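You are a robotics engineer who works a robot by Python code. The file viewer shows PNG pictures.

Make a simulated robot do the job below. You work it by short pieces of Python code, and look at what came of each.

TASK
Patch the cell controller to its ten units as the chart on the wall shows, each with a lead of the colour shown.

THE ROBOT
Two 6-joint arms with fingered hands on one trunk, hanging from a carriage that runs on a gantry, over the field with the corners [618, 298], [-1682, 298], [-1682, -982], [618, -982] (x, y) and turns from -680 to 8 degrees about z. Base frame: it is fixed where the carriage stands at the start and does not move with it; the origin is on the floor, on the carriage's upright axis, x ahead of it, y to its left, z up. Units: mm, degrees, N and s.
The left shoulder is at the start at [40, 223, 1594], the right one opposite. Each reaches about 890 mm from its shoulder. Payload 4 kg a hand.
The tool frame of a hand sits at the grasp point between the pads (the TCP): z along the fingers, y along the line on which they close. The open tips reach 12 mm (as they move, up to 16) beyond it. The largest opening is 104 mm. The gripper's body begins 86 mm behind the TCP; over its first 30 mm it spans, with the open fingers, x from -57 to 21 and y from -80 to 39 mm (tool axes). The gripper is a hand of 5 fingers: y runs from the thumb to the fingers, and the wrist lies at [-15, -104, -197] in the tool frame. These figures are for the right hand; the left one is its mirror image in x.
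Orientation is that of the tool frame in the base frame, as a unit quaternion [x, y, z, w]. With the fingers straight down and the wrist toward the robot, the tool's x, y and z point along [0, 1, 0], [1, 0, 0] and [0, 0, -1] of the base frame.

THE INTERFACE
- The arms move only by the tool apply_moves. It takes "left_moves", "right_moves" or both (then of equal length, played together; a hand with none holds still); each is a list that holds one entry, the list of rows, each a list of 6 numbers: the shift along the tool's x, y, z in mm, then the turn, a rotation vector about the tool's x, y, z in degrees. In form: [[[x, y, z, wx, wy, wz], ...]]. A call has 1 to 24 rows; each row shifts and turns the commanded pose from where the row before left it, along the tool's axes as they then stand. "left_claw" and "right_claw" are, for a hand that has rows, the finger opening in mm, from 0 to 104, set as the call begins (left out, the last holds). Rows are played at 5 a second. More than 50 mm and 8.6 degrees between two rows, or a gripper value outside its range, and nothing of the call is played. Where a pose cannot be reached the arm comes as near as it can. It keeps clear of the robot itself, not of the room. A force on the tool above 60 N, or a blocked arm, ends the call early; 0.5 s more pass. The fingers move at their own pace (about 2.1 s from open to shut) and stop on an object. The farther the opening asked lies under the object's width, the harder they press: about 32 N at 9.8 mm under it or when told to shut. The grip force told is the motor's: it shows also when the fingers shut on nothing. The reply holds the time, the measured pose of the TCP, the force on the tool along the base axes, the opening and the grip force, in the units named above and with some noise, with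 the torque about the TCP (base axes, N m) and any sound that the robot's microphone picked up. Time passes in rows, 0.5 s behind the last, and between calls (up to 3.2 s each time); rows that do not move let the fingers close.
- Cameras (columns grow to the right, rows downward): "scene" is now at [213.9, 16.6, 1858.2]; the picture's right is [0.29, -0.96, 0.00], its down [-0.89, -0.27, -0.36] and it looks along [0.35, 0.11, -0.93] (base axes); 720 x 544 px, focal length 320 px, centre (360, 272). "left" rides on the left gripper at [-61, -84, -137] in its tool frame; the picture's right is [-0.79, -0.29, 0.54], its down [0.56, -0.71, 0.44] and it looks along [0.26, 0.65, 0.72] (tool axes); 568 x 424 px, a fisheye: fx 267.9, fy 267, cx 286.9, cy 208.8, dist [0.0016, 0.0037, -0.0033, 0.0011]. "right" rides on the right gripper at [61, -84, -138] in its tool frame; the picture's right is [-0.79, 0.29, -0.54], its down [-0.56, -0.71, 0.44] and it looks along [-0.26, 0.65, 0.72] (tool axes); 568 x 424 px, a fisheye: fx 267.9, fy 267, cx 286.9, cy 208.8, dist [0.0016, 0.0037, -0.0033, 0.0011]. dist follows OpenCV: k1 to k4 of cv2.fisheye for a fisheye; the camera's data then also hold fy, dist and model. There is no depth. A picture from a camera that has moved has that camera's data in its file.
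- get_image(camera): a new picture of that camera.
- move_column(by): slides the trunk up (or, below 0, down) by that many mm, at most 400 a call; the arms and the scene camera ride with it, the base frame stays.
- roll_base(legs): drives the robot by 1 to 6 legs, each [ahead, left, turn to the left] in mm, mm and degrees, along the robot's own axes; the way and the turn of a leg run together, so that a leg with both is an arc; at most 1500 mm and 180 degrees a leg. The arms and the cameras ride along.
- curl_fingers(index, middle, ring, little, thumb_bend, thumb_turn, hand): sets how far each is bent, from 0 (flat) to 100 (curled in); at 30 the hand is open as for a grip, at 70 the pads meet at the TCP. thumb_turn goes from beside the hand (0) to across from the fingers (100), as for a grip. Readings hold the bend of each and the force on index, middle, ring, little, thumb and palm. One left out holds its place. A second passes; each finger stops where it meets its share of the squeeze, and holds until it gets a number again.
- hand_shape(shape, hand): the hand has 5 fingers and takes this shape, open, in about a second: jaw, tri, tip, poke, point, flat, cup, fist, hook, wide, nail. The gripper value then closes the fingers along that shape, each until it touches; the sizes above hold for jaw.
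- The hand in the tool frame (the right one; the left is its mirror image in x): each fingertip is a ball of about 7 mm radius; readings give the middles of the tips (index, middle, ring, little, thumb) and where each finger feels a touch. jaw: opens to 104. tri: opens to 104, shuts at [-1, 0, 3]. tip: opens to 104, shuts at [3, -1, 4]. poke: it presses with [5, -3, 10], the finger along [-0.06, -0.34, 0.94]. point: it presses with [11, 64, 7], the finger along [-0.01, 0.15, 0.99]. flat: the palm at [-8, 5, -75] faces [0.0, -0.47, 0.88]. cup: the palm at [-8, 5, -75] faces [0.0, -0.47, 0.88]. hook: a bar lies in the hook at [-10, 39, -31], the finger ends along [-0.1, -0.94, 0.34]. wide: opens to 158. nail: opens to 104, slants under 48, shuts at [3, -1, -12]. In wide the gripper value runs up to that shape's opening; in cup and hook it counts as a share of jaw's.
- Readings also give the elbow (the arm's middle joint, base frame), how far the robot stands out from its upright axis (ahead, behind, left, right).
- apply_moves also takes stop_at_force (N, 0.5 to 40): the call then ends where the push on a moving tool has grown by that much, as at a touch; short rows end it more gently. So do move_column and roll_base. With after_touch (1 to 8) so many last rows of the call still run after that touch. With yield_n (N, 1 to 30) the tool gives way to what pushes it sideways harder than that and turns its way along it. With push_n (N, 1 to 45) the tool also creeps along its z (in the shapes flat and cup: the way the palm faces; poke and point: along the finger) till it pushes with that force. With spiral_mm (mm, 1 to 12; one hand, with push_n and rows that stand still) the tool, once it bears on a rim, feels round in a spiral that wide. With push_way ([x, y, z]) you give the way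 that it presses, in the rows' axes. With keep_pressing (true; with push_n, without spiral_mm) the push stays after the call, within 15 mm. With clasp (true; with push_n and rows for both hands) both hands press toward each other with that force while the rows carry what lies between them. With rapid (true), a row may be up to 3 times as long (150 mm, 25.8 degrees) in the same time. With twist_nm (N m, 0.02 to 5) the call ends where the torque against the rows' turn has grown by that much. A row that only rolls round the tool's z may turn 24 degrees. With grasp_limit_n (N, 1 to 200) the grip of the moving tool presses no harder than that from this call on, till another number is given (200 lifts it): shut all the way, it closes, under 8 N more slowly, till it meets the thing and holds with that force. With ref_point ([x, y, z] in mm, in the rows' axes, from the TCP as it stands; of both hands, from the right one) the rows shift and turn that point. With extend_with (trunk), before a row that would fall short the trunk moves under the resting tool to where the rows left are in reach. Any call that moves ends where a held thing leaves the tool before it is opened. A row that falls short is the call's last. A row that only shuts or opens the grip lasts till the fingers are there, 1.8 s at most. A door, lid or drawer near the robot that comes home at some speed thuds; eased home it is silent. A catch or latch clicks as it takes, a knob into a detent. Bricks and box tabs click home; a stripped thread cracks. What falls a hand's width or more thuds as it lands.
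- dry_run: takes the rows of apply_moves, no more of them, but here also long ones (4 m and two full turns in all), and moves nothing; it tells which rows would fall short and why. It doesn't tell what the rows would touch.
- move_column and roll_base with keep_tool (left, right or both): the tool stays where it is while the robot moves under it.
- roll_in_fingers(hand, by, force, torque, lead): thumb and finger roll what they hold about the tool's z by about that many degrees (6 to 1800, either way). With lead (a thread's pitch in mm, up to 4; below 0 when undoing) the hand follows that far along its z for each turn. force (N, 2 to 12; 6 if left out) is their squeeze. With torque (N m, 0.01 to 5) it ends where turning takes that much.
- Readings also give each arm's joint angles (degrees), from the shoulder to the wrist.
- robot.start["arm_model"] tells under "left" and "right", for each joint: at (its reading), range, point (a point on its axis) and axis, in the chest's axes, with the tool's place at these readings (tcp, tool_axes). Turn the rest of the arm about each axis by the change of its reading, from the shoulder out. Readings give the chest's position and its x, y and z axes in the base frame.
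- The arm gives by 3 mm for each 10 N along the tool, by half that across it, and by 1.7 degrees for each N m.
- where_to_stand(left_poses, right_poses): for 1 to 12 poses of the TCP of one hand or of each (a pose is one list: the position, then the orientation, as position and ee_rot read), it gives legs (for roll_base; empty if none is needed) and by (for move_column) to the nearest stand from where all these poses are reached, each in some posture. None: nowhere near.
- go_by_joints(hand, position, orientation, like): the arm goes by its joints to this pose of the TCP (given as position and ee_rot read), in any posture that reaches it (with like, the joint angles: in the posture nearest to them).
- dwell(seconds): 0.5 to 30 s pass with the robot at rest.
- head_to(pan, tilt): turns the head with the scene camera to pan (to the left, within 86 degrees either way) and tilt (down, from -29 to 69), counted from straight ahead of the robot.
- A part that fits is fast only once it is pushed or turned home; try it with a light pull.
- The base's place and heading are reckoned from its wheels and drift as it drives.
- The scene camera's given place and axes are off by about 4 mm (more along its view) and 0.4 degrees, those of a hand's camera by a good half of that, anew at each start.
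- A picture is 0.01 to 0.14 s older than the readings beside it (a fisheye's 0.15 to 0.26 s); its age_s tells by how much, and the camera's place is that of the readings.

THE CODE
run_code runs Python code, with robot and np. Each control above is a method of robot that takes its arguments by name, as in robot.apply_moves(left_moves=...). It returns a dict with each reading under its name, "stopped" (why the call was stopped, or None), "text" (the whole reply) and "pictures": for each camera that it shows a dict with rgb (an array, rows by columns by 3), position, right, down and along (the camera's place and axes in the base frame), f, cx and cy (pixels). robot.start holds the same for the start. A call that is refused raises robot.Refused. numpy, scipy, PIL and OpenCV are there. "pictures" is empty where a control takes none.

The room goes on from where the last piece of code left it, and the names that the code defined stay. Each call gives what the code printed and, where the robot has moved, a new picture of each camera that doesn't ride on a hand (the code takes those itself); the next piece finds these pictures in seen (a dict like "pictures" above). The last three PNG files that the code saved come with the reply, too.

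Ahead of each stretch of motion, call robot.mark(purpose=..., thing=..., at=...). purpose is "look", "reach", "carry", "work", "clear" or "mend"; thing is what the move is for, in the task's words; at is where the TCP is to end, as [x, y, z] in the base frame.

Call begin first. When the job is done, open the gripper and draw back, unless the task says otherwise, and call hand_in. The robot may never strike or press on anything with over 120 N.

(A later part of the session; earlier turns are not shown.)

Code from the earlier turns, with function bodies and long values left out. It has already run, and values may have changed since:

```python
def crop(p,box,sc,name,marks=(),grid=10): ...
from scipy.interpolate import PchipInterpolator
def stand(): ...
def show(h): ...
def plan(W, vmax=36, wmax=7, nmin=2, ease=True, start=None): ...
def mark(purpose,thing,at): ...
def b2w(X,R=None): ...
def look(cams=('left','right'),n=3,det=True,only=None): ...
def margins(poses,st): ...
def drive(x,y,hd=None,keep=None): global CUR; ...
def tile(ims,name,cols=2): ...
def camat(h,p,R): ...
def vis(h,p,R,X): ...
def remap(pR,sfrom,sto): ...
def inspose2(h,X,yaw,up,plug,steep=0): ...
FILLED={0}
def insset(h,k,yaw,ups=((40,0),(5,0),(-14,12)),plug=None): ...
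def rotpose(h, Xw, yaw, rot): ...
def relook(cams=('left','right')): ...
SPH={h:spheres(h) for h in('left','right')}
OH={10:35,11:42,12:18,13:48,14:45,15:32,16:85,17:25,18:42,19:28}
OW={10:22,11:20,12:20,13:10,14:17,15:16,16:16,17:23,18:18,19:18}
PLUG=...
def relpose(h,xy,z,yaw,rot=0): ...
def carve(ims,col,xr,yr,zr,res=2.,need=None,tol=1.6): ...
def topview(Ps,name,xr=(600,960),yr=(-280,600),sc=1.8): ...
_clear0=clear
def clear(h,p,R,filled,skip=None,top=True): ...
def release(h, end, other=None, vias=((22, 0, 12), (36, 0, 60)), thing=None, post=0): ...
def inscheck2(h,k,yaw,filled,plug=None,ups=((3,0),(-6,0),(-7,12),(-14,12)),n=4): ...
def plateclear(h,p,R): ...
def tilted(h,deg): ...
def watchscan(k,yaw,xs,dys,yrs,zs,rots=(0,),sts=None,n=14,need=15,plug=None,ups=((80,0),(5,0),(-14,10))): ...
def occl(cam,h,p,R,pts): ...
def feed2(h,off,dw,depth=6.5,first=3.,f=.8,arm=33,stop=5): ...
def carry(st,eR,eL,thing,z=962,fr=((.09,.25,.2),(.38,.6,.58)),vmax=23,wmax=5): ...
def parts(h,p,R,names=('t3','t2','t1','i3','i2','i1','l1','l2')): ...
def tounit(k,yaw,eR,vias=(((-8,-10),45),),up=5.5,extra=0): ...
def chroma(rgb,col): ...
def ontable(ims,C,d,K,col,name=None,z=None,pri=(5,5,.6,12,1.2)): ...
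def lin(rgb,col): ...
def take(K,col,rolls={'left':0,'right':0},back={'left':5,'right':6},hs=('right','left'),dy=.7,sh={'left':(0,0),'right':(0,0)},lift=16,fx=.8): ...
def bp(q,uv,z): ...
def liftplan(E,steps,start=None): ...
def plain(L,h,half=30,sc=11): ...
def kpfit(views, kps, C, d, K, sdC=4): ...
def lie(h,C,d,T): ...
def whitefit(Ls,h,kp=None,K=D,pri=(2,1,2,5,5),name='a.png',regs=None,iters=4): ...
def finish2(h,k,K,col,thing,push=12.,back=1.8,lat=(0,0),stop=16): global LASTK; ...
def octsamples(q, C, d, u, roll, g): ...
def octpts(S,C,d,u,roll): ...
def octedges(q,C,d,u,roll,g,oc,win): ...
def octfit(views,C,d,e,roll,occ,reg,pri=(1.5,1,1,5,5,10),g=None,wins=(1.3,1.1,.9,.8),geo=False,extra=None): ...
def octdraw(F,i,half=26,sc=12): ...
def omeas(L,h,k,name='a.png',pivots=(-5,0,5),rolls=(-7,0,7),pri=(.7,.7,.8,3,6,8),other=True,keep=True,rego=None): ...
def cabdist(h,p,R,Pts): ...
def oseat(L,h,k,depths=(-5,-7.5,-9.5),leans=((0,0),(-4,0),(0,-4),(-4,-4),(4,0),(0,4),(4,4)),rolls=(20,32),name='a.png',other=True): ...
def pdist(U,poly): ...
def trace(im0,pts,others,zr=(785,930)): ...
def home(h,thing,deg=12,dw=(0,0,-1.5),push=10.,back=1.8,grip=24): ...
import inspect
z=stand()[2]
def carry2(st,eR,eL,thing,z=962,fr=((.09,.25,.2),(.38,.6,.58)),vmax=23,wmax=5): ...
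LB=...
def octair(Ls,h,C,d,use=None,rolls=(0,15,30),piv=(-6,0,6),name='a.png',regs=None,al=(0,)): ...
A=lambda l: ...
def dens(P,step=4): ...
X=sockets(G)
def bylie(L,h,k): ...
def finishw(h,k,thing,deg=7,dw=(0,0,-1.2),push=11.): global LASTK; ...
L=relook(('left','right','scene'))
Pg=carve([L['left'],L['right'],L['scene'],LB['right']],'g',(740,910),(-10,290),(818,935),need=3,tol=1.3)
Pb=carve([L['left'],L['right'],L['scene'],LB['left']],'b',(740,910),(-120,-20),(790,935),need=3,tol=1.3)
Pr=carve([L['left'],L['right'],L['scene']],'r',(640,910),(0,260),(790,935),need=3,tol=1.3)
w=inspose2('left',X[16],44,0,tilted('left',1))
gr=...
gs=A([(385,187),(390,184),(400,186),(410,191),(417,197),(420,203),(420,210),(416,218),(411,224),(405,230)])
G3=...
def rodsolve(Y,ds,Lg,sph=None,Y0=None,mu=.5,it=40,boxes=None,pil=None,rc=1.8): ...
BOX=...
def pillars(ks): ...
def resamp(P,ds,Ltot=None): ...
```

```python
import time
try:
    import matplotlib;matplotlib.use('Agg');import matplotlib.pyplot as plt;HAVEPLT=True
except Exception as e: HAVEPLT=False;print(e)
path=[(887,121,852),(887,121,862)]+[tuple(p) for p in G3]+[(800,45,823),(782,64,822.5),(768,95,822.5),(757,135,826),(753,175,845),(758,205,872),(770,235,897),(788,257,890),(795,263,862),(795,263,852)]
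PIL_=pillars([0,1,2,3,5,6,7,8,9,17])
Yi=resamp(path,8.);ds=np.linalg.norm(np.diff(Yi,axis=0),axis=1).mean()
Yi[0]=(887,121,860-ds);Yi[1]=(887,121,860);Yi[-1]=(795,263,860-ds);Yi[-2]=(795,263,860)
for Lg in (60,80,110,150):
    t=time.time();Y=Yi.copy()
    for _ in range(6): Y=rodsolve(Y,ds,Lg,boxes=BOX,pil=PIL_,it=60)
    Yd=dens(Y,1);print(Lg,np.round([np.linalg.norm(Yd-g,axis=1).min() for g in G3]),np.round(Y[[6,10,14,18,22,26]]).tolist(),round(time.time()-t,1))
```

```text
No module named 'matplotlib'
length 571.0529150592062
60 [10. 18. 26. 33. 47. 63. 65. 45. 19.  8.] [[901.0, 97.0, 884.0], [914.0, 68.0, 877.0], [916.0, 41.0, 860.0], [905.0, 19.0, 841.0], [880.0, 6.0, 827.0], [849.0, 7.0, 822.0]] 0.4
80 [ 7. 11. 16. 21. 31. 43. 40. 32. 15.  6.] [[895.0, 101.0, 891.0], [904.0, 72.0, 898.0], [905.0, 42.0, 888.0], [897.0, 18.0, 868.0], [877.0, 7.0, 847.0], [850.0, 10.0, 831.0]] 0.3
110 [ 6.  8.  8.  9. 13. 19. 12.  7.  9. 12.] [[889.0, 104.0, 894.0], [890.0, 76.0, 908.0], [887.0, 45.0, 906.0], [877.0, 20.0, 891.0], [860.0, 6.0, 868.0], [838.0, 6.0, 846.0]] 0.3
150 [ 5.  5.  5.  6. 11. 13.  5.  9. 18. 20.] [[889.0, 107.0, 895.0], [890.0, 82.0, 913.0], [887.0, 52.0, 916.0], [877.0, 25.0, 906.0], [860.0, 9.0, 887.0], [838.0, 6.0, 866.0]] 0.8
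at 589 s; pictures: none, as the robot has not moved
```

```python
Yeq=Yi.copy()
for _ in range(8): Yeq=rodsolve(Yeq,ds,125,boxes=BOX,pil=PIL_,it=60)
def fine(h):
    P_,Rr,N=SPH[h];Q=[];R_=[];NN=[]
    for nm in dict.fromkeys(N):
        ix=[i for i,x in enumerate(N) if x==nm];a,b=P_[ix[0]],P_[ix[-1]];m=max(2,int(np.linalg.norm(b-a)/3))
        for s in np.linspace(0,1,m): Q.append(a+(b-a)*s);R_.append(Rr[ix[0]]-1);NN.append(nm)
    t,d=PLUG[h]
    for s in np.arange(2,50,2.5): Q.append(t-s*d);R_.append(2.75 if s<13 else 6.5 if s<38 else 3.5);NN.append('PLUG')
    return A(Q),A(R_),NN
def simpath(h,Wl,Y,ds,Lg,pil,step=2.5,mu=.5,k=16):
    Q,Rr,N=fine(h);isP=np.array([n=='PLUG' for n in N]);P=plan({h:Wl[1:]},step,2,ease=False,start={h:Wl[0]})[h];C0=None;mp=99;log=[]
    for p,R in zip(*P):
        pw,Rw=b2w(p,R);C=Q@Rw.T+pw;mv=C-(C if C0 is None else C0);C0=C
        Y=rodsolve(Y,ds,Lg,(C,Rr,mv),mu=mu,boxes=BOX,pil=pil,it=25)
        d=np.linalg.norm(dens(Y,3)[:,None]-C[None],axis=2)-Rr[None]-1.8;mp=min(mp,d[:,isP].min())
    touch=sorted({N[j] for j in np.where(d.min(0)<1.)[0]})
    return Y,round(float(mp),1),round(float(d[:,isP].min()),1),touch
pl=tilted('left',1)
def WP(l,k=16): return [inspose2('left',X[k]+[a,b,0],yw,u,pl) for a,b,u,yw in l]
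C_={'straight':[(-12,-8,115,44),(-8,-5,45,44),(0,0,5,44),(0,0,-6,44)],
'right25':[(-5,-25,115,44),(-3,-25,50,44),(-2,-20,22,44),(0,0,5,44),(0,0,-6,44)],
'right45':[(-10,-45,115,44),(-8,-45,55,44),(-7,-38,28,44),(-3,-15,12,44),(0,0,5,44),(0,0,-6,44)],
'right45y52':[(-6,-45,115,52),(-4,-45,55,52),(-3,-38,28,50),(-1,-15,12,46),(0,0,5,44),(0,0,-6,44)],
'right55':[(-14,-55,115,44),(-13,-55,60,44),(-12,-48,30,44),(-5,-18,12,44),(0,0,5,44),(0,0,-6,44)],
'back':[(25,-15,125,44),(20,-15,85,44),(2,-12,55,44),(0,-8,22,44),(0,0,5,44),(0,0,-6,44)]}
RES={}
for nm,l in C_.items():
    t=time.time();Wl=WP(l);Y,mp,fp,tc=simpath('left',Wl,Yeq.copy(),ds,125,PIL_);RES[nm]=Y
    Pp=plan({'left':Wl[1:]},10,5,start={'left':Wl[0]})['left'];cl=min([clear('left',p,R,FILLED)[0] for p,R in list(zip(*Pp))[:-4]],key=lambda t:t[1][0])
    print(nm,'min plug gap',mp,'final',fp,tc,cl,np.round(Y[[6,10,13,16,19,22,25]]).astype(int).tolist(),round(time.time()-t))
```

```text
straight min plug gap -1.1 final 5.4 ['i1', 'i2', 'i3'] ('orn16', (11.1, 'i2')) [[892, 98, 868], [898, 75, 848], [902, 56, 835], [901, 35, 827], [891, 15, 823], [872, 3, 822], [850, 0, 822]] 3
right25 min plug gap -1.8 final -1.0 ['PLUG', 'i1', 'm2', 'p1', 't3'] ('orn16', (7.5, 'i1')) [[880, 111, 885], [878, 86, 873], [881, 68, 860], [882, 50, 846], [877, 32, 834], [865, 17, 825], [844, 10, 822]] 4
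right45 min plug gap -0.1 final 0.5 ['PLUG', 'i1'] ('orn16', (9.1, 'i1')) [[889, 119, 891], [892, 101, 876], [892, 88, 857], [892, 71, 842], [886, 51, 830], [873, 34, 824], [854, 22, 822]] 3
right45y52 min plug gap 4.5 final 19.9 ['i1', 'm1'] ('orn16', (8.3, 'i2')) [[897, 117, 890], [903, 100, 876], [896, 90, 856], [886, 76, 840], [872, 61, 829], [854, 47, 823], [832, 38, 821]] 4
right55 min plug gap 12.0 final 12.0 ['i2', 'i3'] ('orn16', (10.4, 'i2')) [[905, 107, 885], [920, 86, 875], [919, 73, 856], [907, 65, 839], [887, 58, 828], [864, 54, 823], [840, 52, 822]] 3
back min plug gap -2.0 final -1.0 ['PLUG', 'i1', 'm2', 'p1', 't3'] ('orn16', (5.2, 'i2')) [[879, 102, 880], [877, 76, 869], [879, 58, 855], [881, 41, 840], [877, 22, 829], [863, 7, 823], [842, 3, 822]] 4
at 589 s; pictures: none, as the robot has not moved
```

```python
src=inspect.getsource(rodsolve).replace('rc=1.8):','rc=1.8,fb=None):').replace('g[:,2]+=ds;','g[:,2]+=ds;g[:26,:2]-=ds*np.array(FB if fb is None else fb);')
exec(src);FB=(0,0)
VAR=[]
for Lg,fb,mu in((125,(0,0),.5),(115,(-.6,.1),.3),(120,(-1.,.2),.8)):
    FB=fb;Y=Yi.copy()
    for _ in range(8): Y=rodsolve(Y,ds,Lg,boxes=BOX,pil=PIL_,it=60)
    Yd=dens(Y,1);print(Lg,fb,np.round([np.linalg.norm(Yd-g,axis=1).min() for g in G3]),np.round(Y[[6,10,14,18,22,26]]).astype(int).tolist());VAR.append((Y,Lg,fb,mu))
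cBl=dens([(887,-47,825),(887,-47,878),(884,-55,903),(878,-65,910),(868,-77,893),(845,-82,858),(828,-82,839)],3)
def geo(Wl,k=16,cab=None,skipn=3):
    Pp=plan({'left':Wl[1:]},8,5,ease=False,start={'left':Wl[0]})['left'];ps=list(zip(*Pp))[:-skipn]
    cl=min([[c for c in clear('left',p,R,FILLED) if c[0] not in('units',)][0] for p,R in ps],key=lambda t:t[1][0])
    cb=min([cabdist('left',p,R,cab)[:2] for p,R in ps]) if cab is not None else None
    return cl,cb
def evalp(l,step=3.5,vs=None):
    global FB
    Wl=WP(l);out=[]
    for Y,Lg,fb,mu in vs or VAR:
        FB=fb;Y,mp,fp,tc=simpath('left',Wl,Y.copy(),ds,Lg,PIL_,step=step,mu=mu);out.append((mp,fp,tc))
        if mp<2: break
    return out
rng=np.random.default_rng(0);t0=time.time();SR=[]
while time.time()-t0<150:
    dx,dy,y1,u1=rng.uniform(-22,2),rng.uniform(-68,-35),rng.uniform(30,62),rng.uniform(18,55);yf=rng.choice([44,47])
    f=rng.uniform(.25,.5)
    l=[(dx,dy,112,y1),(dx,dy,u1+18,y1),(dx*.9,dy*.85,u1,y1),(dx*f*rng.uniform(.3,1),dy*f,5+(u1-5)*rng.uniform(.15,.45),yf+(y1-yf)*f),(0,0,5,yf),(0,0,-6,yf)]
    cl,cb=geo(WP(l),cab=cBl)
    if cl[1][0]<6 or cb[0]<2: continue
    o=evalp(l);SR.append((min(x[0] for x in o),np.round(l[:5]).astype(int).tolist(),cl,cb,o))
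print(len(SR))
for s in sorted(SR,key=lambda s:-s[0])[:10]: print(s)
```

```text
125 (0, 0) [ 5.  7.  6.  7. 10. 15.  7.  4. 10. 12.] [[889, 105, 895], [889, 78, 910], [885, 48, 909], [874, 22, 895], [858, 7, 873], [836, 6, 850]]
115 (-0.6, 0.1) [ 5.  7.  4.  2.  4.  7.  2.  6. 12. 12.] [[887, 106, 896], [884, 80, 912], [878, 49, 914], [868, 23, 901], [852, 8, 879], [833, 6, 854]]
120 (-1.0, 0.2) [ 5.  7.  4.  1.  0.  3.  6. 10. 13. 13.] [[886, 107, 896], [882, 81, 913], [874, 51, 916], [863, 25, 903], [849, 9, 881], [831, 7, 856]]
32
(21.0, [[2, -59, 112, 57], [2, -59, 42, 57], [2, -50, 24, 57], [1, -29, 14, 52], [0, 0, 5, 47]], ('orn16', (8.7, 'i2')), (4.0, 't2'), [(21.0, 21.0, ['i1', 'i2']), (24.2, 29.7, ['i1', 'i2']), (27.1, 31.1, ['i1', 'm1', 'r1', 'r2'])])
(7.6, [[-8, -68, 112, 55], [-8, -68, 72, 55], [-7, -58, 54, 55], [-1, -22, 22, 50], [0, 0, 5, 47]], ('orn16', (9.1, 'i2')), (12.0, 't2'), [(13.3, 29.4, ['i1']), (7.6, 9.6, ['i1', 'm2', 'm3', 'p1', 't2', 't3']), (30.2, 30.8, ['i1', 'm1', 'r1', 'r2'])])
(6.0, [[-5, -58, 112, 55], [-5, -58, 57, 55], [-5, -50, 39, 55], [-1, -20, 15, 50], [0, 0, 5, 47]], ('orn16', (8.8, 'i2')), (13.0, 't2'), [(14.4, 17.1, ['i2']), (6.0, 10.3, ['i1', 'p1', 't2', 't3']), (30.1, 31.3, ['i1', 'm1', 'r1', 'r2'])])
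(5.7, [[-3, -54, 112, 54], [-3, -54, 62, 54], [-3, -46, 44, 54], [-1, -26, 19, 49], [0, 0, 5, 44]], ('orn16', (7.6, 'i2')), (14.0, 't2'), [(6.0, 20.8, ['i1', 'm1']), (5.7, 8.5, ['i1', 'p1', 't2', 't3']), (24.8, 26.7, ['i1', 'm1', 'r1'])])
(4.3, [[-13, -65, 112, 50], [-13, -65, 70, 50], [-12, -55, 52, 50], [-5, -23, 19, 46], [0, 0, 5, 44]], ('orn16', (8.7, 'i2')), (20.0, 't2'), [(10.8, 12.4, ['i2', 'i3']), (4.3, 6.9, ['i1', 'm2', 'm3', 'p1', 't3']), (28.7, 31.0, ['i1', 'm1', 'r1', 'r2'])])
(4.1, [[-17, -56, 112, 43], [-17, -56, 56, 43], [-15, -48, 38, 43], [-3, -16, 10, 46], [0, 0, 5, 47]], ('orn16', (9.5, 'i2')), (29.0, 't3'), [(12.6, 21.2, ['i1', 'i2']), (4.1, 9.2, ['i1', 'm2', 'm3', 'p1', 't2', 't3']), (25.1, 30.7, ['i1', 'm1', 'r1', 'r2'])])
(2.5, [[-19, -44, 112, 39], [-19, -44, 43, 39], [-17, -37, 25, 39], [-5, -17, 13, 44], [0, 0, 5, 47]], ('orn16', (9.6, 'i2')), (38.0, 't3'), [(5.4, 14.0, ['i2', 'i3']), (2.5, 7.9, ['i1', 'm2', 'm3', 'p1', 't3']), (7.6, 33.0, ['i1', 'r1', 'r2'])])
(-0.2, [[-3, -65, 112, 49], [-3, -65, 43, 49], [-3, -55, 25, 49], [-1, -29, 14, 46], [0, 0, 5, 44]], ('orn16', (6.1, 'i1')), (10.0, 't2'), [(-0.2, -0.2, ['PLUG', 'i3'])])
(-0.2, [[-20, -45, 112, 40], [-20, -45, 42, 40], [-18, -38, 24, 40], [-5, -19, 10, 44], [0, 0, 5, 47]], ('orn16', (9.6, 'i2')), (38.0, 't2'), [(-0.2, -0.2, ['PLUG', 'i3'])])
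(-0.6, [[-22, -56, 112, 33], [-22, -56, 60, 33], [-20, -48, 42, 33], [-9, -24, 12, 41], [0, 0, 5, 47]], ('orn16', (10.3, 'i2')), (35.0, 't3'), [(5.5, 32.5, ['i1', 'r1']), (-0.6, -0.0, ['PLUG', 'i1', 'm1', 'm2', 'p1', 't3'])])
at 589 s; pictures: none, as the robot has not moved
```

```python
for dx,dy,y1,u1,yf in ((2,-59,57,24,47),(0,-59,54,22,47),(-3,-59,52,20,46),(-6,-60,50,20,46),(-2,-62,55,20,45),(-9,-62,47,18,45)):
    l=[(dx,dy,112,y1),(dx,dy,u1+16,y1),(dx*.9,dy*.87,u1,y1),(dx*.3,dy*.48,12,(y1+yf)/2),(0,0,5,yf),(0,0,-6,yf)]
    print((dx,dy,y1,u1,yf),geo(WP(l),cab=cBl),evalp(l))
l=[(-2,-60,112,54),(-2,-60,38,54),(-2,-52,21,54),(0,-29,12,50),(0,0,5,46),(0,0,-6,46)]
for st in [(190,-130,z,0),(190,-160,z,0),(190,-190,z,0),(205,-160,z,0),(205,-190,z,0),(175,-190,z,0),(205,-220,z,0)]:
    print(st[:2],margins([('left',*w) for w in WP(l)]+insset('left',16,46,((-10,8),),pl),st))
```

```text
(2, -59, 57, 24, 47) (('orn16', (8.7, 'i2')), (4.0, 't2')) [(13.6, 13.6, ['i2', 'i3']), (18.5, 18.5, ['i1', 'i2']), (25.9, 31.9, ['i1', 'm1', 'r1', 'r2'])]
(0, -59, 54, 22, 47) (('orn16', (8.6, 'i2')), (7.0, 't2')) [(3.6, 3.6, ['i2', 'i3']), (15.4, 15.4, ['i2']), (25.5, 30.3, ['i1', 'm1', 'r1', 'r2'])]
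(-3, -59, 52, 20, 46) (('orn16', (8.3, 'i2')), (11.0, 't2')) [(2.7, 2.7, ['i2', 'i3']), (-1.3, -1.3, ['PLUG', 'i3'])]
(-6, -60, 50, 20, 46) (('orn16', (8.4, 'i2')), (14.0, 't2')) [(-0.4, -0.4, ['PLUG', 'i3'])]
(-2, -62, 55, 20, 45) (('orn16', (8.1, 'i2')), (7.0, 't2')) [(9.7, 9.7, ['i2', 'i3']), (15.4, 15.4, ['i1', 'i2']), (28.6, 31.6, ['i1', 'r1', 'r2'])]
(-9, -62, 47, 18, 45) (('orn16', (7.8, 'i1')), (16.0, 't3')) [(-1.3, -1.3, ['PLUG', 'i3'])]
(190, -130) [-6.84 -3.18 -1.5   1.41  4.68  5.3   5.15]
(190, -160) [-4.04 -0.94  0.65  3.75  7.29  7.62  6.69]
(190, -190) [-0.97  1.56  3.06  6.32  9.31  8.07  7.14]
(205, -160) [-5.67 -2.55 -0.95  2.28  6.02  6.45  6.08]
(205, -190) [-2.43  0.1   1.61  5.01  8.99  9.31  8.87]
(175, -190) [0.49 3.07 4.61 7.03 7.14 5.66 4.57]
(205, -220) [ 1.04  2.98  4.39  7.94 11.36 10.27  9.45]
at 589 s; pictures: none, as the robot has not moved
```

```python
rng=np.random.default_rng(1);t0=time.time();SR2=[]
while time.time()-t0<170:
    dx,dy,y1,u1=rng.uniform(-10,7),rng.uniform(-68,-50),rng.uniform(54,66),rng.uniform(20,42);yf=rng.choice([46,48])
    f=rng.uniform(.25,.6);ex=rng.uniform(-10,2);u2=rng.uniform(10,min(u1,28));y2=rng.uniform(yf,y1)
    l=[(dx,dy,112,y1),(dx,dy,u1+16,y1),(dx*.9,dy*.87,u1,y1),(dx*f+ex,dy*f,u2,y2),(0,0,5,yf),(0,0,-6,yf)]
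    cl,cb=geo(WP(l),cab=cBl)
    if cl[1][0]<6.5 or cb[0]<3: continue
    o=evalp(l);SR2.append((min(x[0] for x in o),np.round(l[:5]).astype(int).tolist(),cl,cb,o))
print(len(SR2))
for s in sorted(SR2,key=lambda s:-s[0])[:10]: print(s)
```

```text
26
(21.6, [[-10, -61, 112, 55], [-10, -61, 50, 55], [-9, -53, 34, 55], [-12, -17, 15, 51], [0, 0, 5, 46]], ('plug7', (9.6, 'l3')), (15.0, 't2'), [(22.4, 25.1, ['i1', 'i2']), (21.6, 24.9, ['i1', 'm1', 'm2']), (30.7, 33.7, ['i1', 'r1', 'r2'])])
(15.9, [[2, -65, 112, 54], [2, -65, 37, 54], [2, -57, 21, 54], [2, -31, 14, 52], [0, 0, 5, 46]], ('orn16', (7.6, 'i2')), (3.0, 't2'), [(15.9, 15.9, ['i2']), (29.2, 29.2, ['i1', 'i2']), (29.9, 32.1, ['i1', 'r1', 'r2'])])
(12.9, [[-5, -68, 112, 62], [-5, -68, 52, 62], [-5, -59, 36, 62], [-10, -37, 14, 56], [0, 0, 5, 46]], ('plug8', (9.3, 'l3')), (3.0, 't2'), [(12.9, 12.9, ['i2', 'i3']), (29.9, 29.9, ['i1', 'm1', 'r1', 'r2']), (30.5, 34.7, ['i1', 'r1'])])
(12.4, [[1, -56, 112, 60], [1, -56, 43, 60], [1, -48, 27, 60], [2, -22, 13, 60], [0, 0, 5, 46]], ('orn16', (10.5, 'i2')), (5.0, 't2'), [(12.4, 12.4, ['i2', 'i3']), (25.5, 29.9, ['i1', 'm1', 'r1', 'r2']), (24.6, 30.2, ['i1', 'm1', 'r1', 'r2'])])
(10.2, [[0, -51, 112, 62], [0, -51, 47, 62], [0, -45, 31, 62], [-7, -22, 12, 55], [0, 0, 5, 48]], ('plug7', (12.3, 'l3')), (7.0, 't2'), [(10.2, 15.6, ['i2', 'i3']), (21.7, 22.1, ['i1', 'm1', 'm2']), (19.2, 26.9, ['i1', 'm1'])])
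(10.0, [[-4, -59, 112, 56], [-4, -59, 41, 56], [-3, -52, 25, 56], [-7, -27, 22, 53], [0, 0, 5, 48]], ('orn16', (11.9, 'i2')), (10.0, 't2'), [(24.0, 26.5, ['i1']), (10.0, 30.3, ['i1', 'm3', 'p1']), (29.3, 33.0, ['i1', 'r1'])])
(10.0, [[-9, -65, 112, 57], [-9, -65, 48, 57], [-8, -57, 32, 57], [-8, -29, 18, 53], [0, 0, 5, 48]], ('orn16', (12.1, 'i2')), (10.0, 't2'), [(14.8, 14.8, ['i2']), (10.0, 29.7, ['i1', 'm3', 'p1']), (31.2, 36.3, ['i1', 'r1', 'r2'])])
(9.9, [[-5, -62, 112, 58], [-5, -62, 49, 58], [-5, -54, 33, 58], [-4, -37, 24, 55], [0, 0, 5, 46]], ('orn16', (9.7, 'i2')), (8.0, 't2'), [(20.7, 20.7, ['i1', 'i2']), (9.9, 24.5, ['i1', 'm3', 'p1']), (32.9, 33.8, ['i1', 'r1', 'r2'])])
(9.9, [[-4, -52, 112, 59], [-4, -52, 38, 59], [-4, -45, 22, 59], [-11, -24, 11, 53], [0, 0, 5, 48]], ('plug7', (9.6, 'l3')), (11.0, 't2'), [(9.9, 15.4, ['i2', 'i3']), (12.2, 12.2, ['i2', 'i3']), (16.9, 28.5, ['i1', 'm1', 'r1', 'r2'])])
(9.7, [[-1, -63, 112, 56], [-1, -63, 57, 56], [-1, -55, 41, 56], [-9, -27, 21, 54], [0, 0, 5, 46]], ('orn16', (12.1, 'i2')), (5.0, 't2'), [(16.2, 19.2, ['i1', 'i2']), (9.7, 28.1, ['i1', 'm3', 'p1']), (31.0, 32.4, ['i1', 'r1', 'r2'])])
at 589 s; pictures: none, as the robot has not moved
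```

```python
for l in ([(-10,-62,112,53),(-10,-62,48,55),(-9,-54,32,55),(-11,-18,14,51),(0,0,5,46),(0,0,-6,46)],[(-8,-63,112,53),(-8,-63,46,56),(-8,-54,30,56),(-11,-20,14,52),(0,0,5,46),(0,0,-6,46)],[(-12,-63,112,53),(-12,-63,50,55),(-10,-55,33,55),(-10,-16,14,51),(0,0,5,46),(0,0,-6,46)]):
    print(geo(WP(l),cab=cBl),evalp(l))
st1=(188,-198,z,0)
print(margins([('left',*w) for w in WP(l)]+insset('left',16,46,((-10,8),),pl),st1))
eL=relpose('left',(640,185),962,36)
for xy,zz,yw in(((640,-10),955,20),((655,-5),955,20),((640,10),955,20),((665,10),950,25)):
    eR=relpose('right',xy,zz,yw);w=remap(eR,stand(),st1)
    print(xy,margins([('right',*eR),('left',*eL)],stand()),clear('right',*w,FILLED)[:2],vis('right',*w,X[16]+[0,0,20]),np.round(camat('right',*w)['position']))
```

```text
(('plug7', (9.8, 'l3')), (14.0, 't2')) [(12.0, 12.0, ['i2', 'i3']), (9.3, 24.4, ['i1', 'p1']), (31.8, 35.1, ['i1', 'r1', 'r2'])]
(('plug7', (10.0, 'l3')), (11.0, 't2')) [(12.6, 12.6, ['i2', 'i3']), (10.3, 39.1, ['i1', 'm3', 'p1']), (32.7, 36.0, ['i1', 'r1', 'r2'])]
(('plug7', (10.7, 'l3')), (15.0, 't2')) [(-0.3, -0.3, ['PLUG', 'i3'])]
[-0.95  0.56  2.2   7.33  9.11  7.85  6.9 ]
(640, -10) [4.76 2.17] [('card', (-12.0, 'p3')), ('wall', (82.8, 'p3'))] (93.53350191483548, array([173.61, 205.94]), np.float64(410.9330803033872)) [ 771. -264. 1094.]
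(655, -5) [6.05 2.17] [('card', (-13.3, 'p3')), ('wall', (67.8, 'p3'))] (95.59838084850168, array([169.68, 214.4 ]), np.float64(403.301072204829)) [ 786. -259. 1094.]
(640, 10) [2.75 2.17] [('card', (5.2, 'p3')), ('wall', (82.8, 'p3'))] (84.3976654572919, array([182.19, 209.28]), np.float64(396.4590602406031)) [ 771. -244. 1094.]
(665, 10) [7.76 2.17] [('card', (-9.0, 'p3')), ('wall', (51.1, 'p3'))] (86.18254632899152, array([180.02, 210.63]), np.float64(389.0771680303783)) [ 801. -249. 1089.]
at 589 s; pictures: none, as the robot has not moved
```

```python
def handgap(wl,wr):
    Pl=SPH['left'][0]@wl[1].T+wl[0];Pr_=SPH['right'][0]@wr[1].T+wr[0]
    return round(float((np.linalg.norm(Pl[:,None]-Pr_[None],axis=2)-SPH['left'][1][:,None]-SPH['right'][1][None]).min()))
l=[(-9,-61,112,52),(-9,-61,49,55.5),(-8.5,-53,33,55.5),(-12,-18,15,51.5),(0,0,5,46),(0,0,-6,46)]
print(geo(WP(l),cab=cBl),evalp(l))
st1=(186,-200,z,0)
for xy in((574,-32),(580,-15),(590,-10),(600,-10),(600,0),(610,0)):
  for yw in (20,28):
    eR=relpose('right',xy,958,yw);w=remap(eR,stand(),st1)
    print(xy,yw,margins([('right',*eR)],stand()),clear('right',*w,FILLED)[:1],np.round(vis('right',*w,X[16]+[0,0,20])[1]),np.round(camat('right',*w)['position']),handgap(eL,eR),[handgap(a,w) for a in WP(l)[:3]])
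```

```text
(('plug7', (9.5, 'l3')), (14.0, 't2')) [(-0.3, -0.3, ['PLUG', 'i3'])]
(574, -32) 20 [0.83] [('card', (40.1, 'l1'))] [191. 173.] [ 703. -288. 1097.] 171 [169, 150, 152]
(574, -32) 28 [3.91] [('card', (31.2, 'l1'))] [212. 160.] [ 711. -296. 1097.] 168 [162, 144, 146]
(580, -15) 20 [-0.9] [('card', (34.7, 'l1'))] [195. 177.] [ 709. -271. 1097.] 154 [151, 134, 136]
(580, -15) 28 [2.27] [('card', (27.2, 'l1'))] [216. 165.] [ 717. -279. 1097.] 150 [145, 128, 130]
(590, -10) 20 [-0.57] [('card', (26.6, 'l1'))] [194. 182.] [ 719. -266. 1097.] 149 [144, 130, 131]
(590, -10) 28 [2.59] [('card', (20.8, 'p3'))] [214. 170.] [ 727. -274. 1097.] 145 [138, 125, 126]
(600, -10) 20 [0.41] [('card', (18.0, 'l1'))] [190. 187.] [ 729. -266. 1097.] 149 [141, 131, 131]
(600, -10) 28 [3.64] [('card', (12.6, 'p3'))] [209. 174.] [ 737. -274. 1097.] 145 [137, 126, 127]
(600, 0) 20 [-0.79] [('card', (22.2, 'l1'))] [194. 188.] [ 729. -256. 1097.] 139 [132, 122, 122]
(600, 0) 28 [2.52] [('card', (17.9, 'p3'))] [214. 176.] [ 737. -264. 1097.] 135 [127, 117, 118]
(610, 0) 20 [0.22] [('card', (14.2, 'p3'))] [190. 193.] [ 739. -256. 1097.] 140 [129, 123, 123]
(610, 0) 28 [3.64] [('card', (11.7, 'p3'))] [209. 180.] [ 747. -264. 1097.] 136 [126, 120, 119]
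at 589 s; pictures: none, as the robot has not moved
```

```python
o=[]
for x in (790,810,830,850):
  for y in (-190,-170,-150,-130):
    for yw in (20,28,36,44):
      for zz in (935,950):
        w=rotpose('right',(x,y,zz),yw,0);m=margins([('right',*w)],st1)[0]
        if m<1.2: continue
        c=clear('right',*w,FILLED)[0];v=vis('right',*w,X[16]+[0,0,20]);g=min(handgap(a,w) for a in WP(l)[:3])
        if c[1][0]>20 and g>45 and v[0]>15: o.append((round(v[2]),x,y,zz,yw,round(m,1),c,g,np.round(v[1]).tolist(),np.round(camat('right',*w)['position']).tolist()))
for k in sorted(o)[:12]: print(k)
```

```text
(337, 850, -130, 935, 20, np.float64(1.9), ('card', (42.0, 'p3')), 63, [196.0, 223.0], [791.0, -186.0, 1074.0])
(346, 830, -130, 935, 28, np.float64(2.8), ('card', (44.9, 'p3')), 56, [220.0, 200.0], [779.0, -194.0, 1074.0])
(350, 850, -130, 950, 28, np.float64(3.3), ('card', (37.4, 'wrist')), 55, [215.0, 218.0], [799.0, -194.0, 1089.0])
(351, 850, -150, 935, 20, np.float64(3.2), ('card', (24.8, 'p3')), 81, [185.0, 219.0], [791.0, -206.0, 1074.0])
(353, 810, -130, 935, 36, np.float64(3.6), ('card', (48.2, 'wrist')), 49, [248.0, 181.0], [769.0, -200.0, 1074.0])
(356, 830, -130, 950, 28, np.float64(2.0), ('card', (49.1, 'p3')), 53, [224.0, 207.0], [779.0, -194.0, 1089.0])
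(357, 830, -130, 950, 36, np.float64(2.9), ('card', (38.7, 'wrist')), 49, [240.0, 198.0], [789.0, -200.0, 1089.0])
(359, 830, -150, 935, 28, np.float64(4.2), ('card', (28.9, 'p3')), 75, [210.0, 195.0], [779.0, -214.0, 1074.0])
(361, 830, -150, 935, 36, np.float64(1.6), ('card', (22.7, 'p3')), 71, [228.0, 184.0], [789.0, -220.0, 1074.0])
(361, 850, -150, 950, 20, np.float64(2.5), ('card', (28.3, 'p3')), 78, [190.0, 226.0], [791.0, -206.0, 1089.0])
(363, 810, -130, 950, 36, np.float64(2.9), ('card', (54.1, 'p3')), 48, [251.0, 188.0], [769.0, -200.0, 1089.0])
(364, 850, -150, 950, 28, np.float64(4.8), ('card', (22.5, 'p3')), 74, [205.0, 212.0], [799.0, -214.0, 1089.0])
at 589 s; pictures: none, as the robot has not moved
```

```python
eR=relpose('right',(580,-20),958,26);eL=relpose('left',(640,185),962,36)
r=release('right',eR,eL,vias=((16,0,6),(26,12,32),(30,14,84)),thing='white lead at port 10',post=1)
show('left');show('right');print(r['stopped'])
LA=look(det=False)
if not r['stopped']:
    mark('carry','white lead to the signal lamp',inspose2('left',X[16],46,5,PLUG['left'])[0])
    drive(186,-200,0);LB=relook(('left','right','scene'));show('left')
    tile(plain(LA,'left')+plain(LB,'left'),'a.png')
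    tile([crop(LB[c]['p'],(0,0,568,424),1.7,None,grid=50) for c in('left','right')],'b.png')
```

```text
clear right ('ctrl', (17.4, 't3'), 1)
 clear left ('plug3', (83.2, 'l1'), 1)
 chk right rows 10 err 0.0 margin 2.2 dq 6 minq6 47 [ 26.62 -11.94  80.27  31.53 -80.25   5.72]
 chk left rows 10 err 0.0 margin 2.2 dq 3 minq6 55 [ 17.61  -9.53  87.77  -8.89 -55.4   62.82]
t 592.5 stopped None left joints allow a turn about the tool's z of: [160.0, -130.0] | right joints allow a turn about the tool's z of: [0.0, -60.0]
left p [788.5, 197.9, 949.6] F [0.8, -1.1, -0.1] w 8.1 gf 4.9 ff [4.9, 0.1, 0.0, 0.1, 4.9, 0.0] q [ 17.5  -9.4  88.   -8.6 -55.5  62.6]
right p [723.7, 4.5, 950.7] F [-0.4, -0.2, -0.3] w 21.9 gf 0.2 ff [0.0, 0.0, 0.0, 0.1, 0.0, 0.0] q [ 26.8 -12.2  80.9  30.9 -81.1   6. ]
None
t 594.4 stopped None 
stand [ 186.  -198.2 1354.2   -0.2]
[(1, 3, 0.14, [0.06, -0.12, 0.07]), (1, 1, 0.45, [-0.05, 0.13, -0.04]), (0, 0, 0.0, [0.0, 0.0, 0.0])]
left p [830.8, -18.8, 949.5] F [-0.8, 0.4, -0.8] w 8.1 gf 5.4 ff [4.7, 0.1, 0.1, 0.1, 4.8, 0.0] q [ 17.5  -9.4  88.   -8.5 -55.5  62.6]
at 594 s; pictures: scene, a.png, b.png
```

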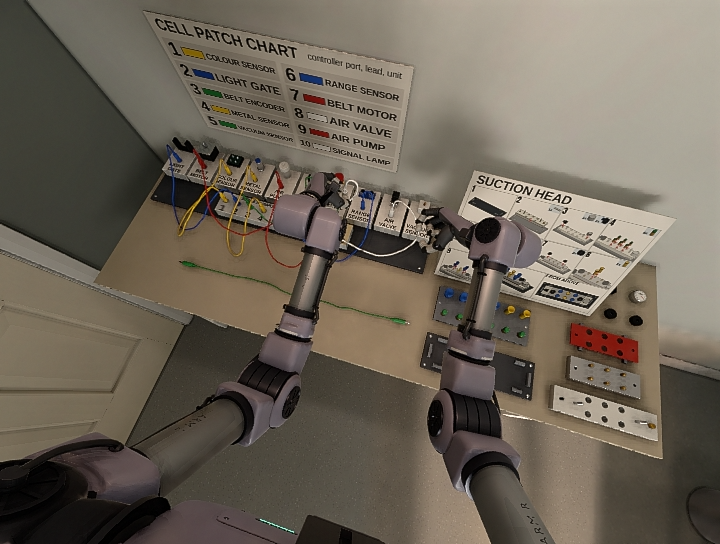

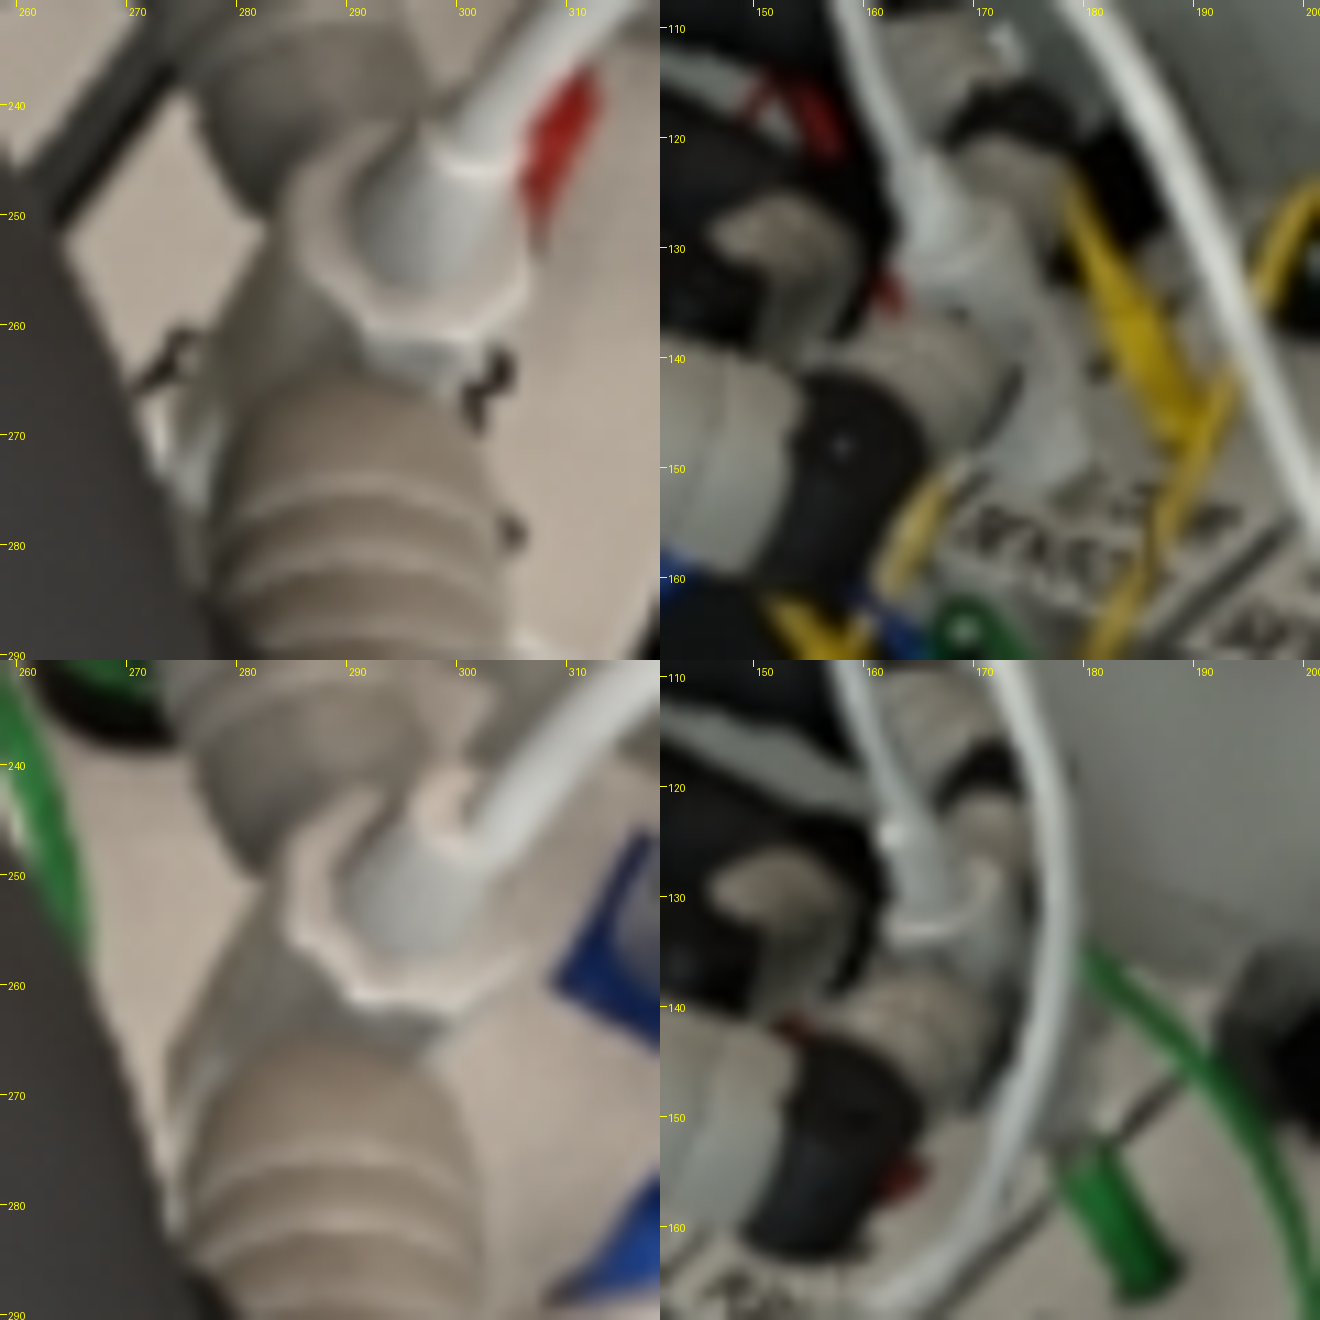

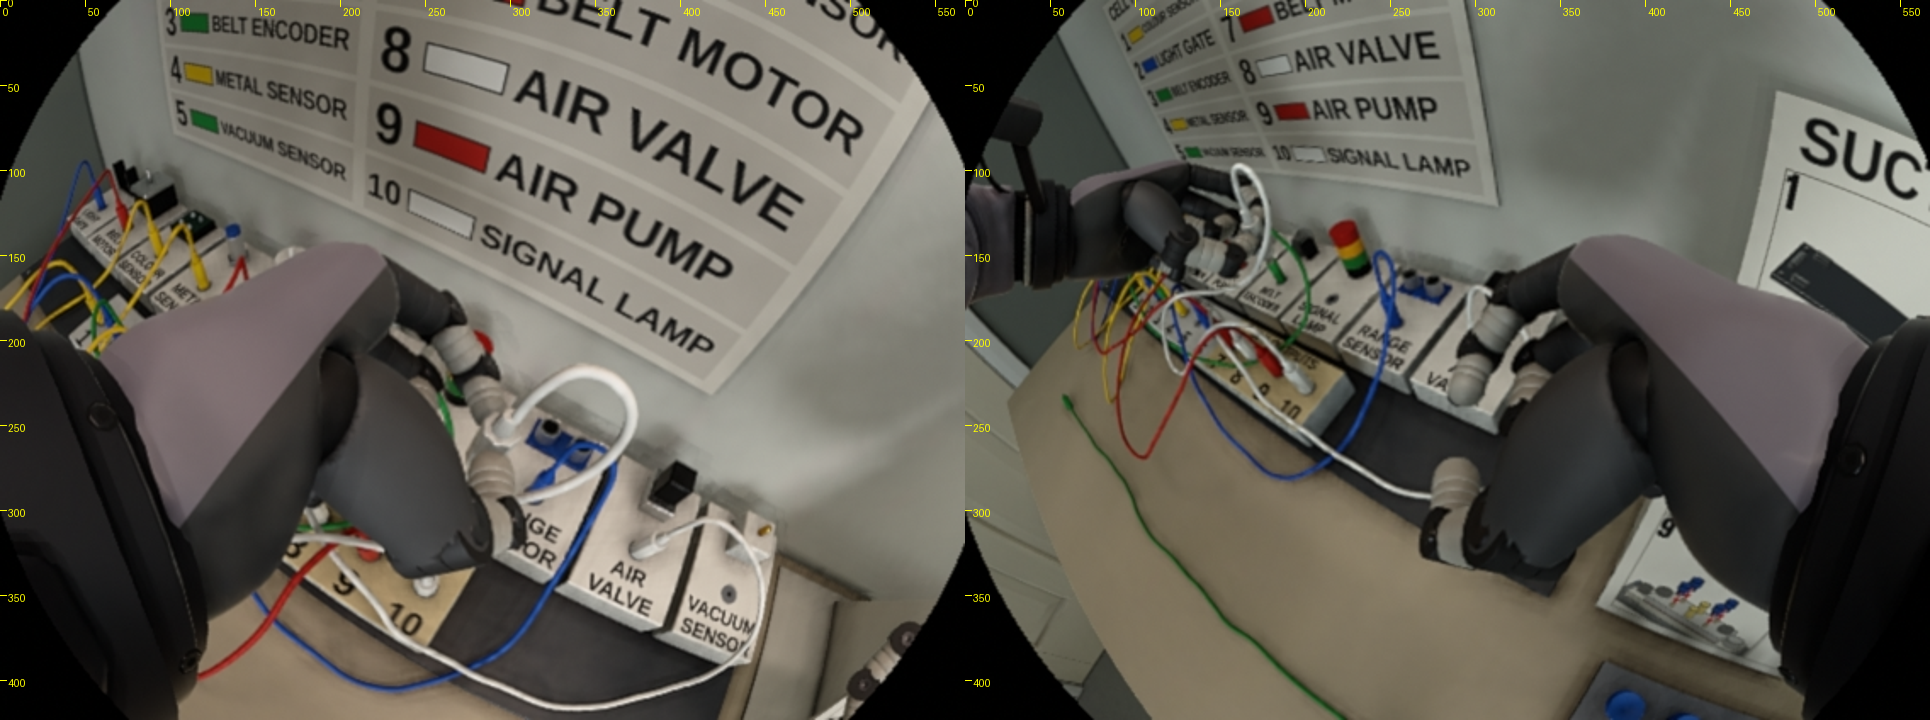

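```python
crop(LB['left']['p'],(140,190,420,400),5,'a.png',grid=20);crop(LB['right']['p'],(80,80,280,290),6,'b.png',grid=10);crop(LB['scene']['p'],(260,160,400,280),9,'c.png',grid=10)
```

```text
at 594 s; pictures: a.png, b.png, c.png
```

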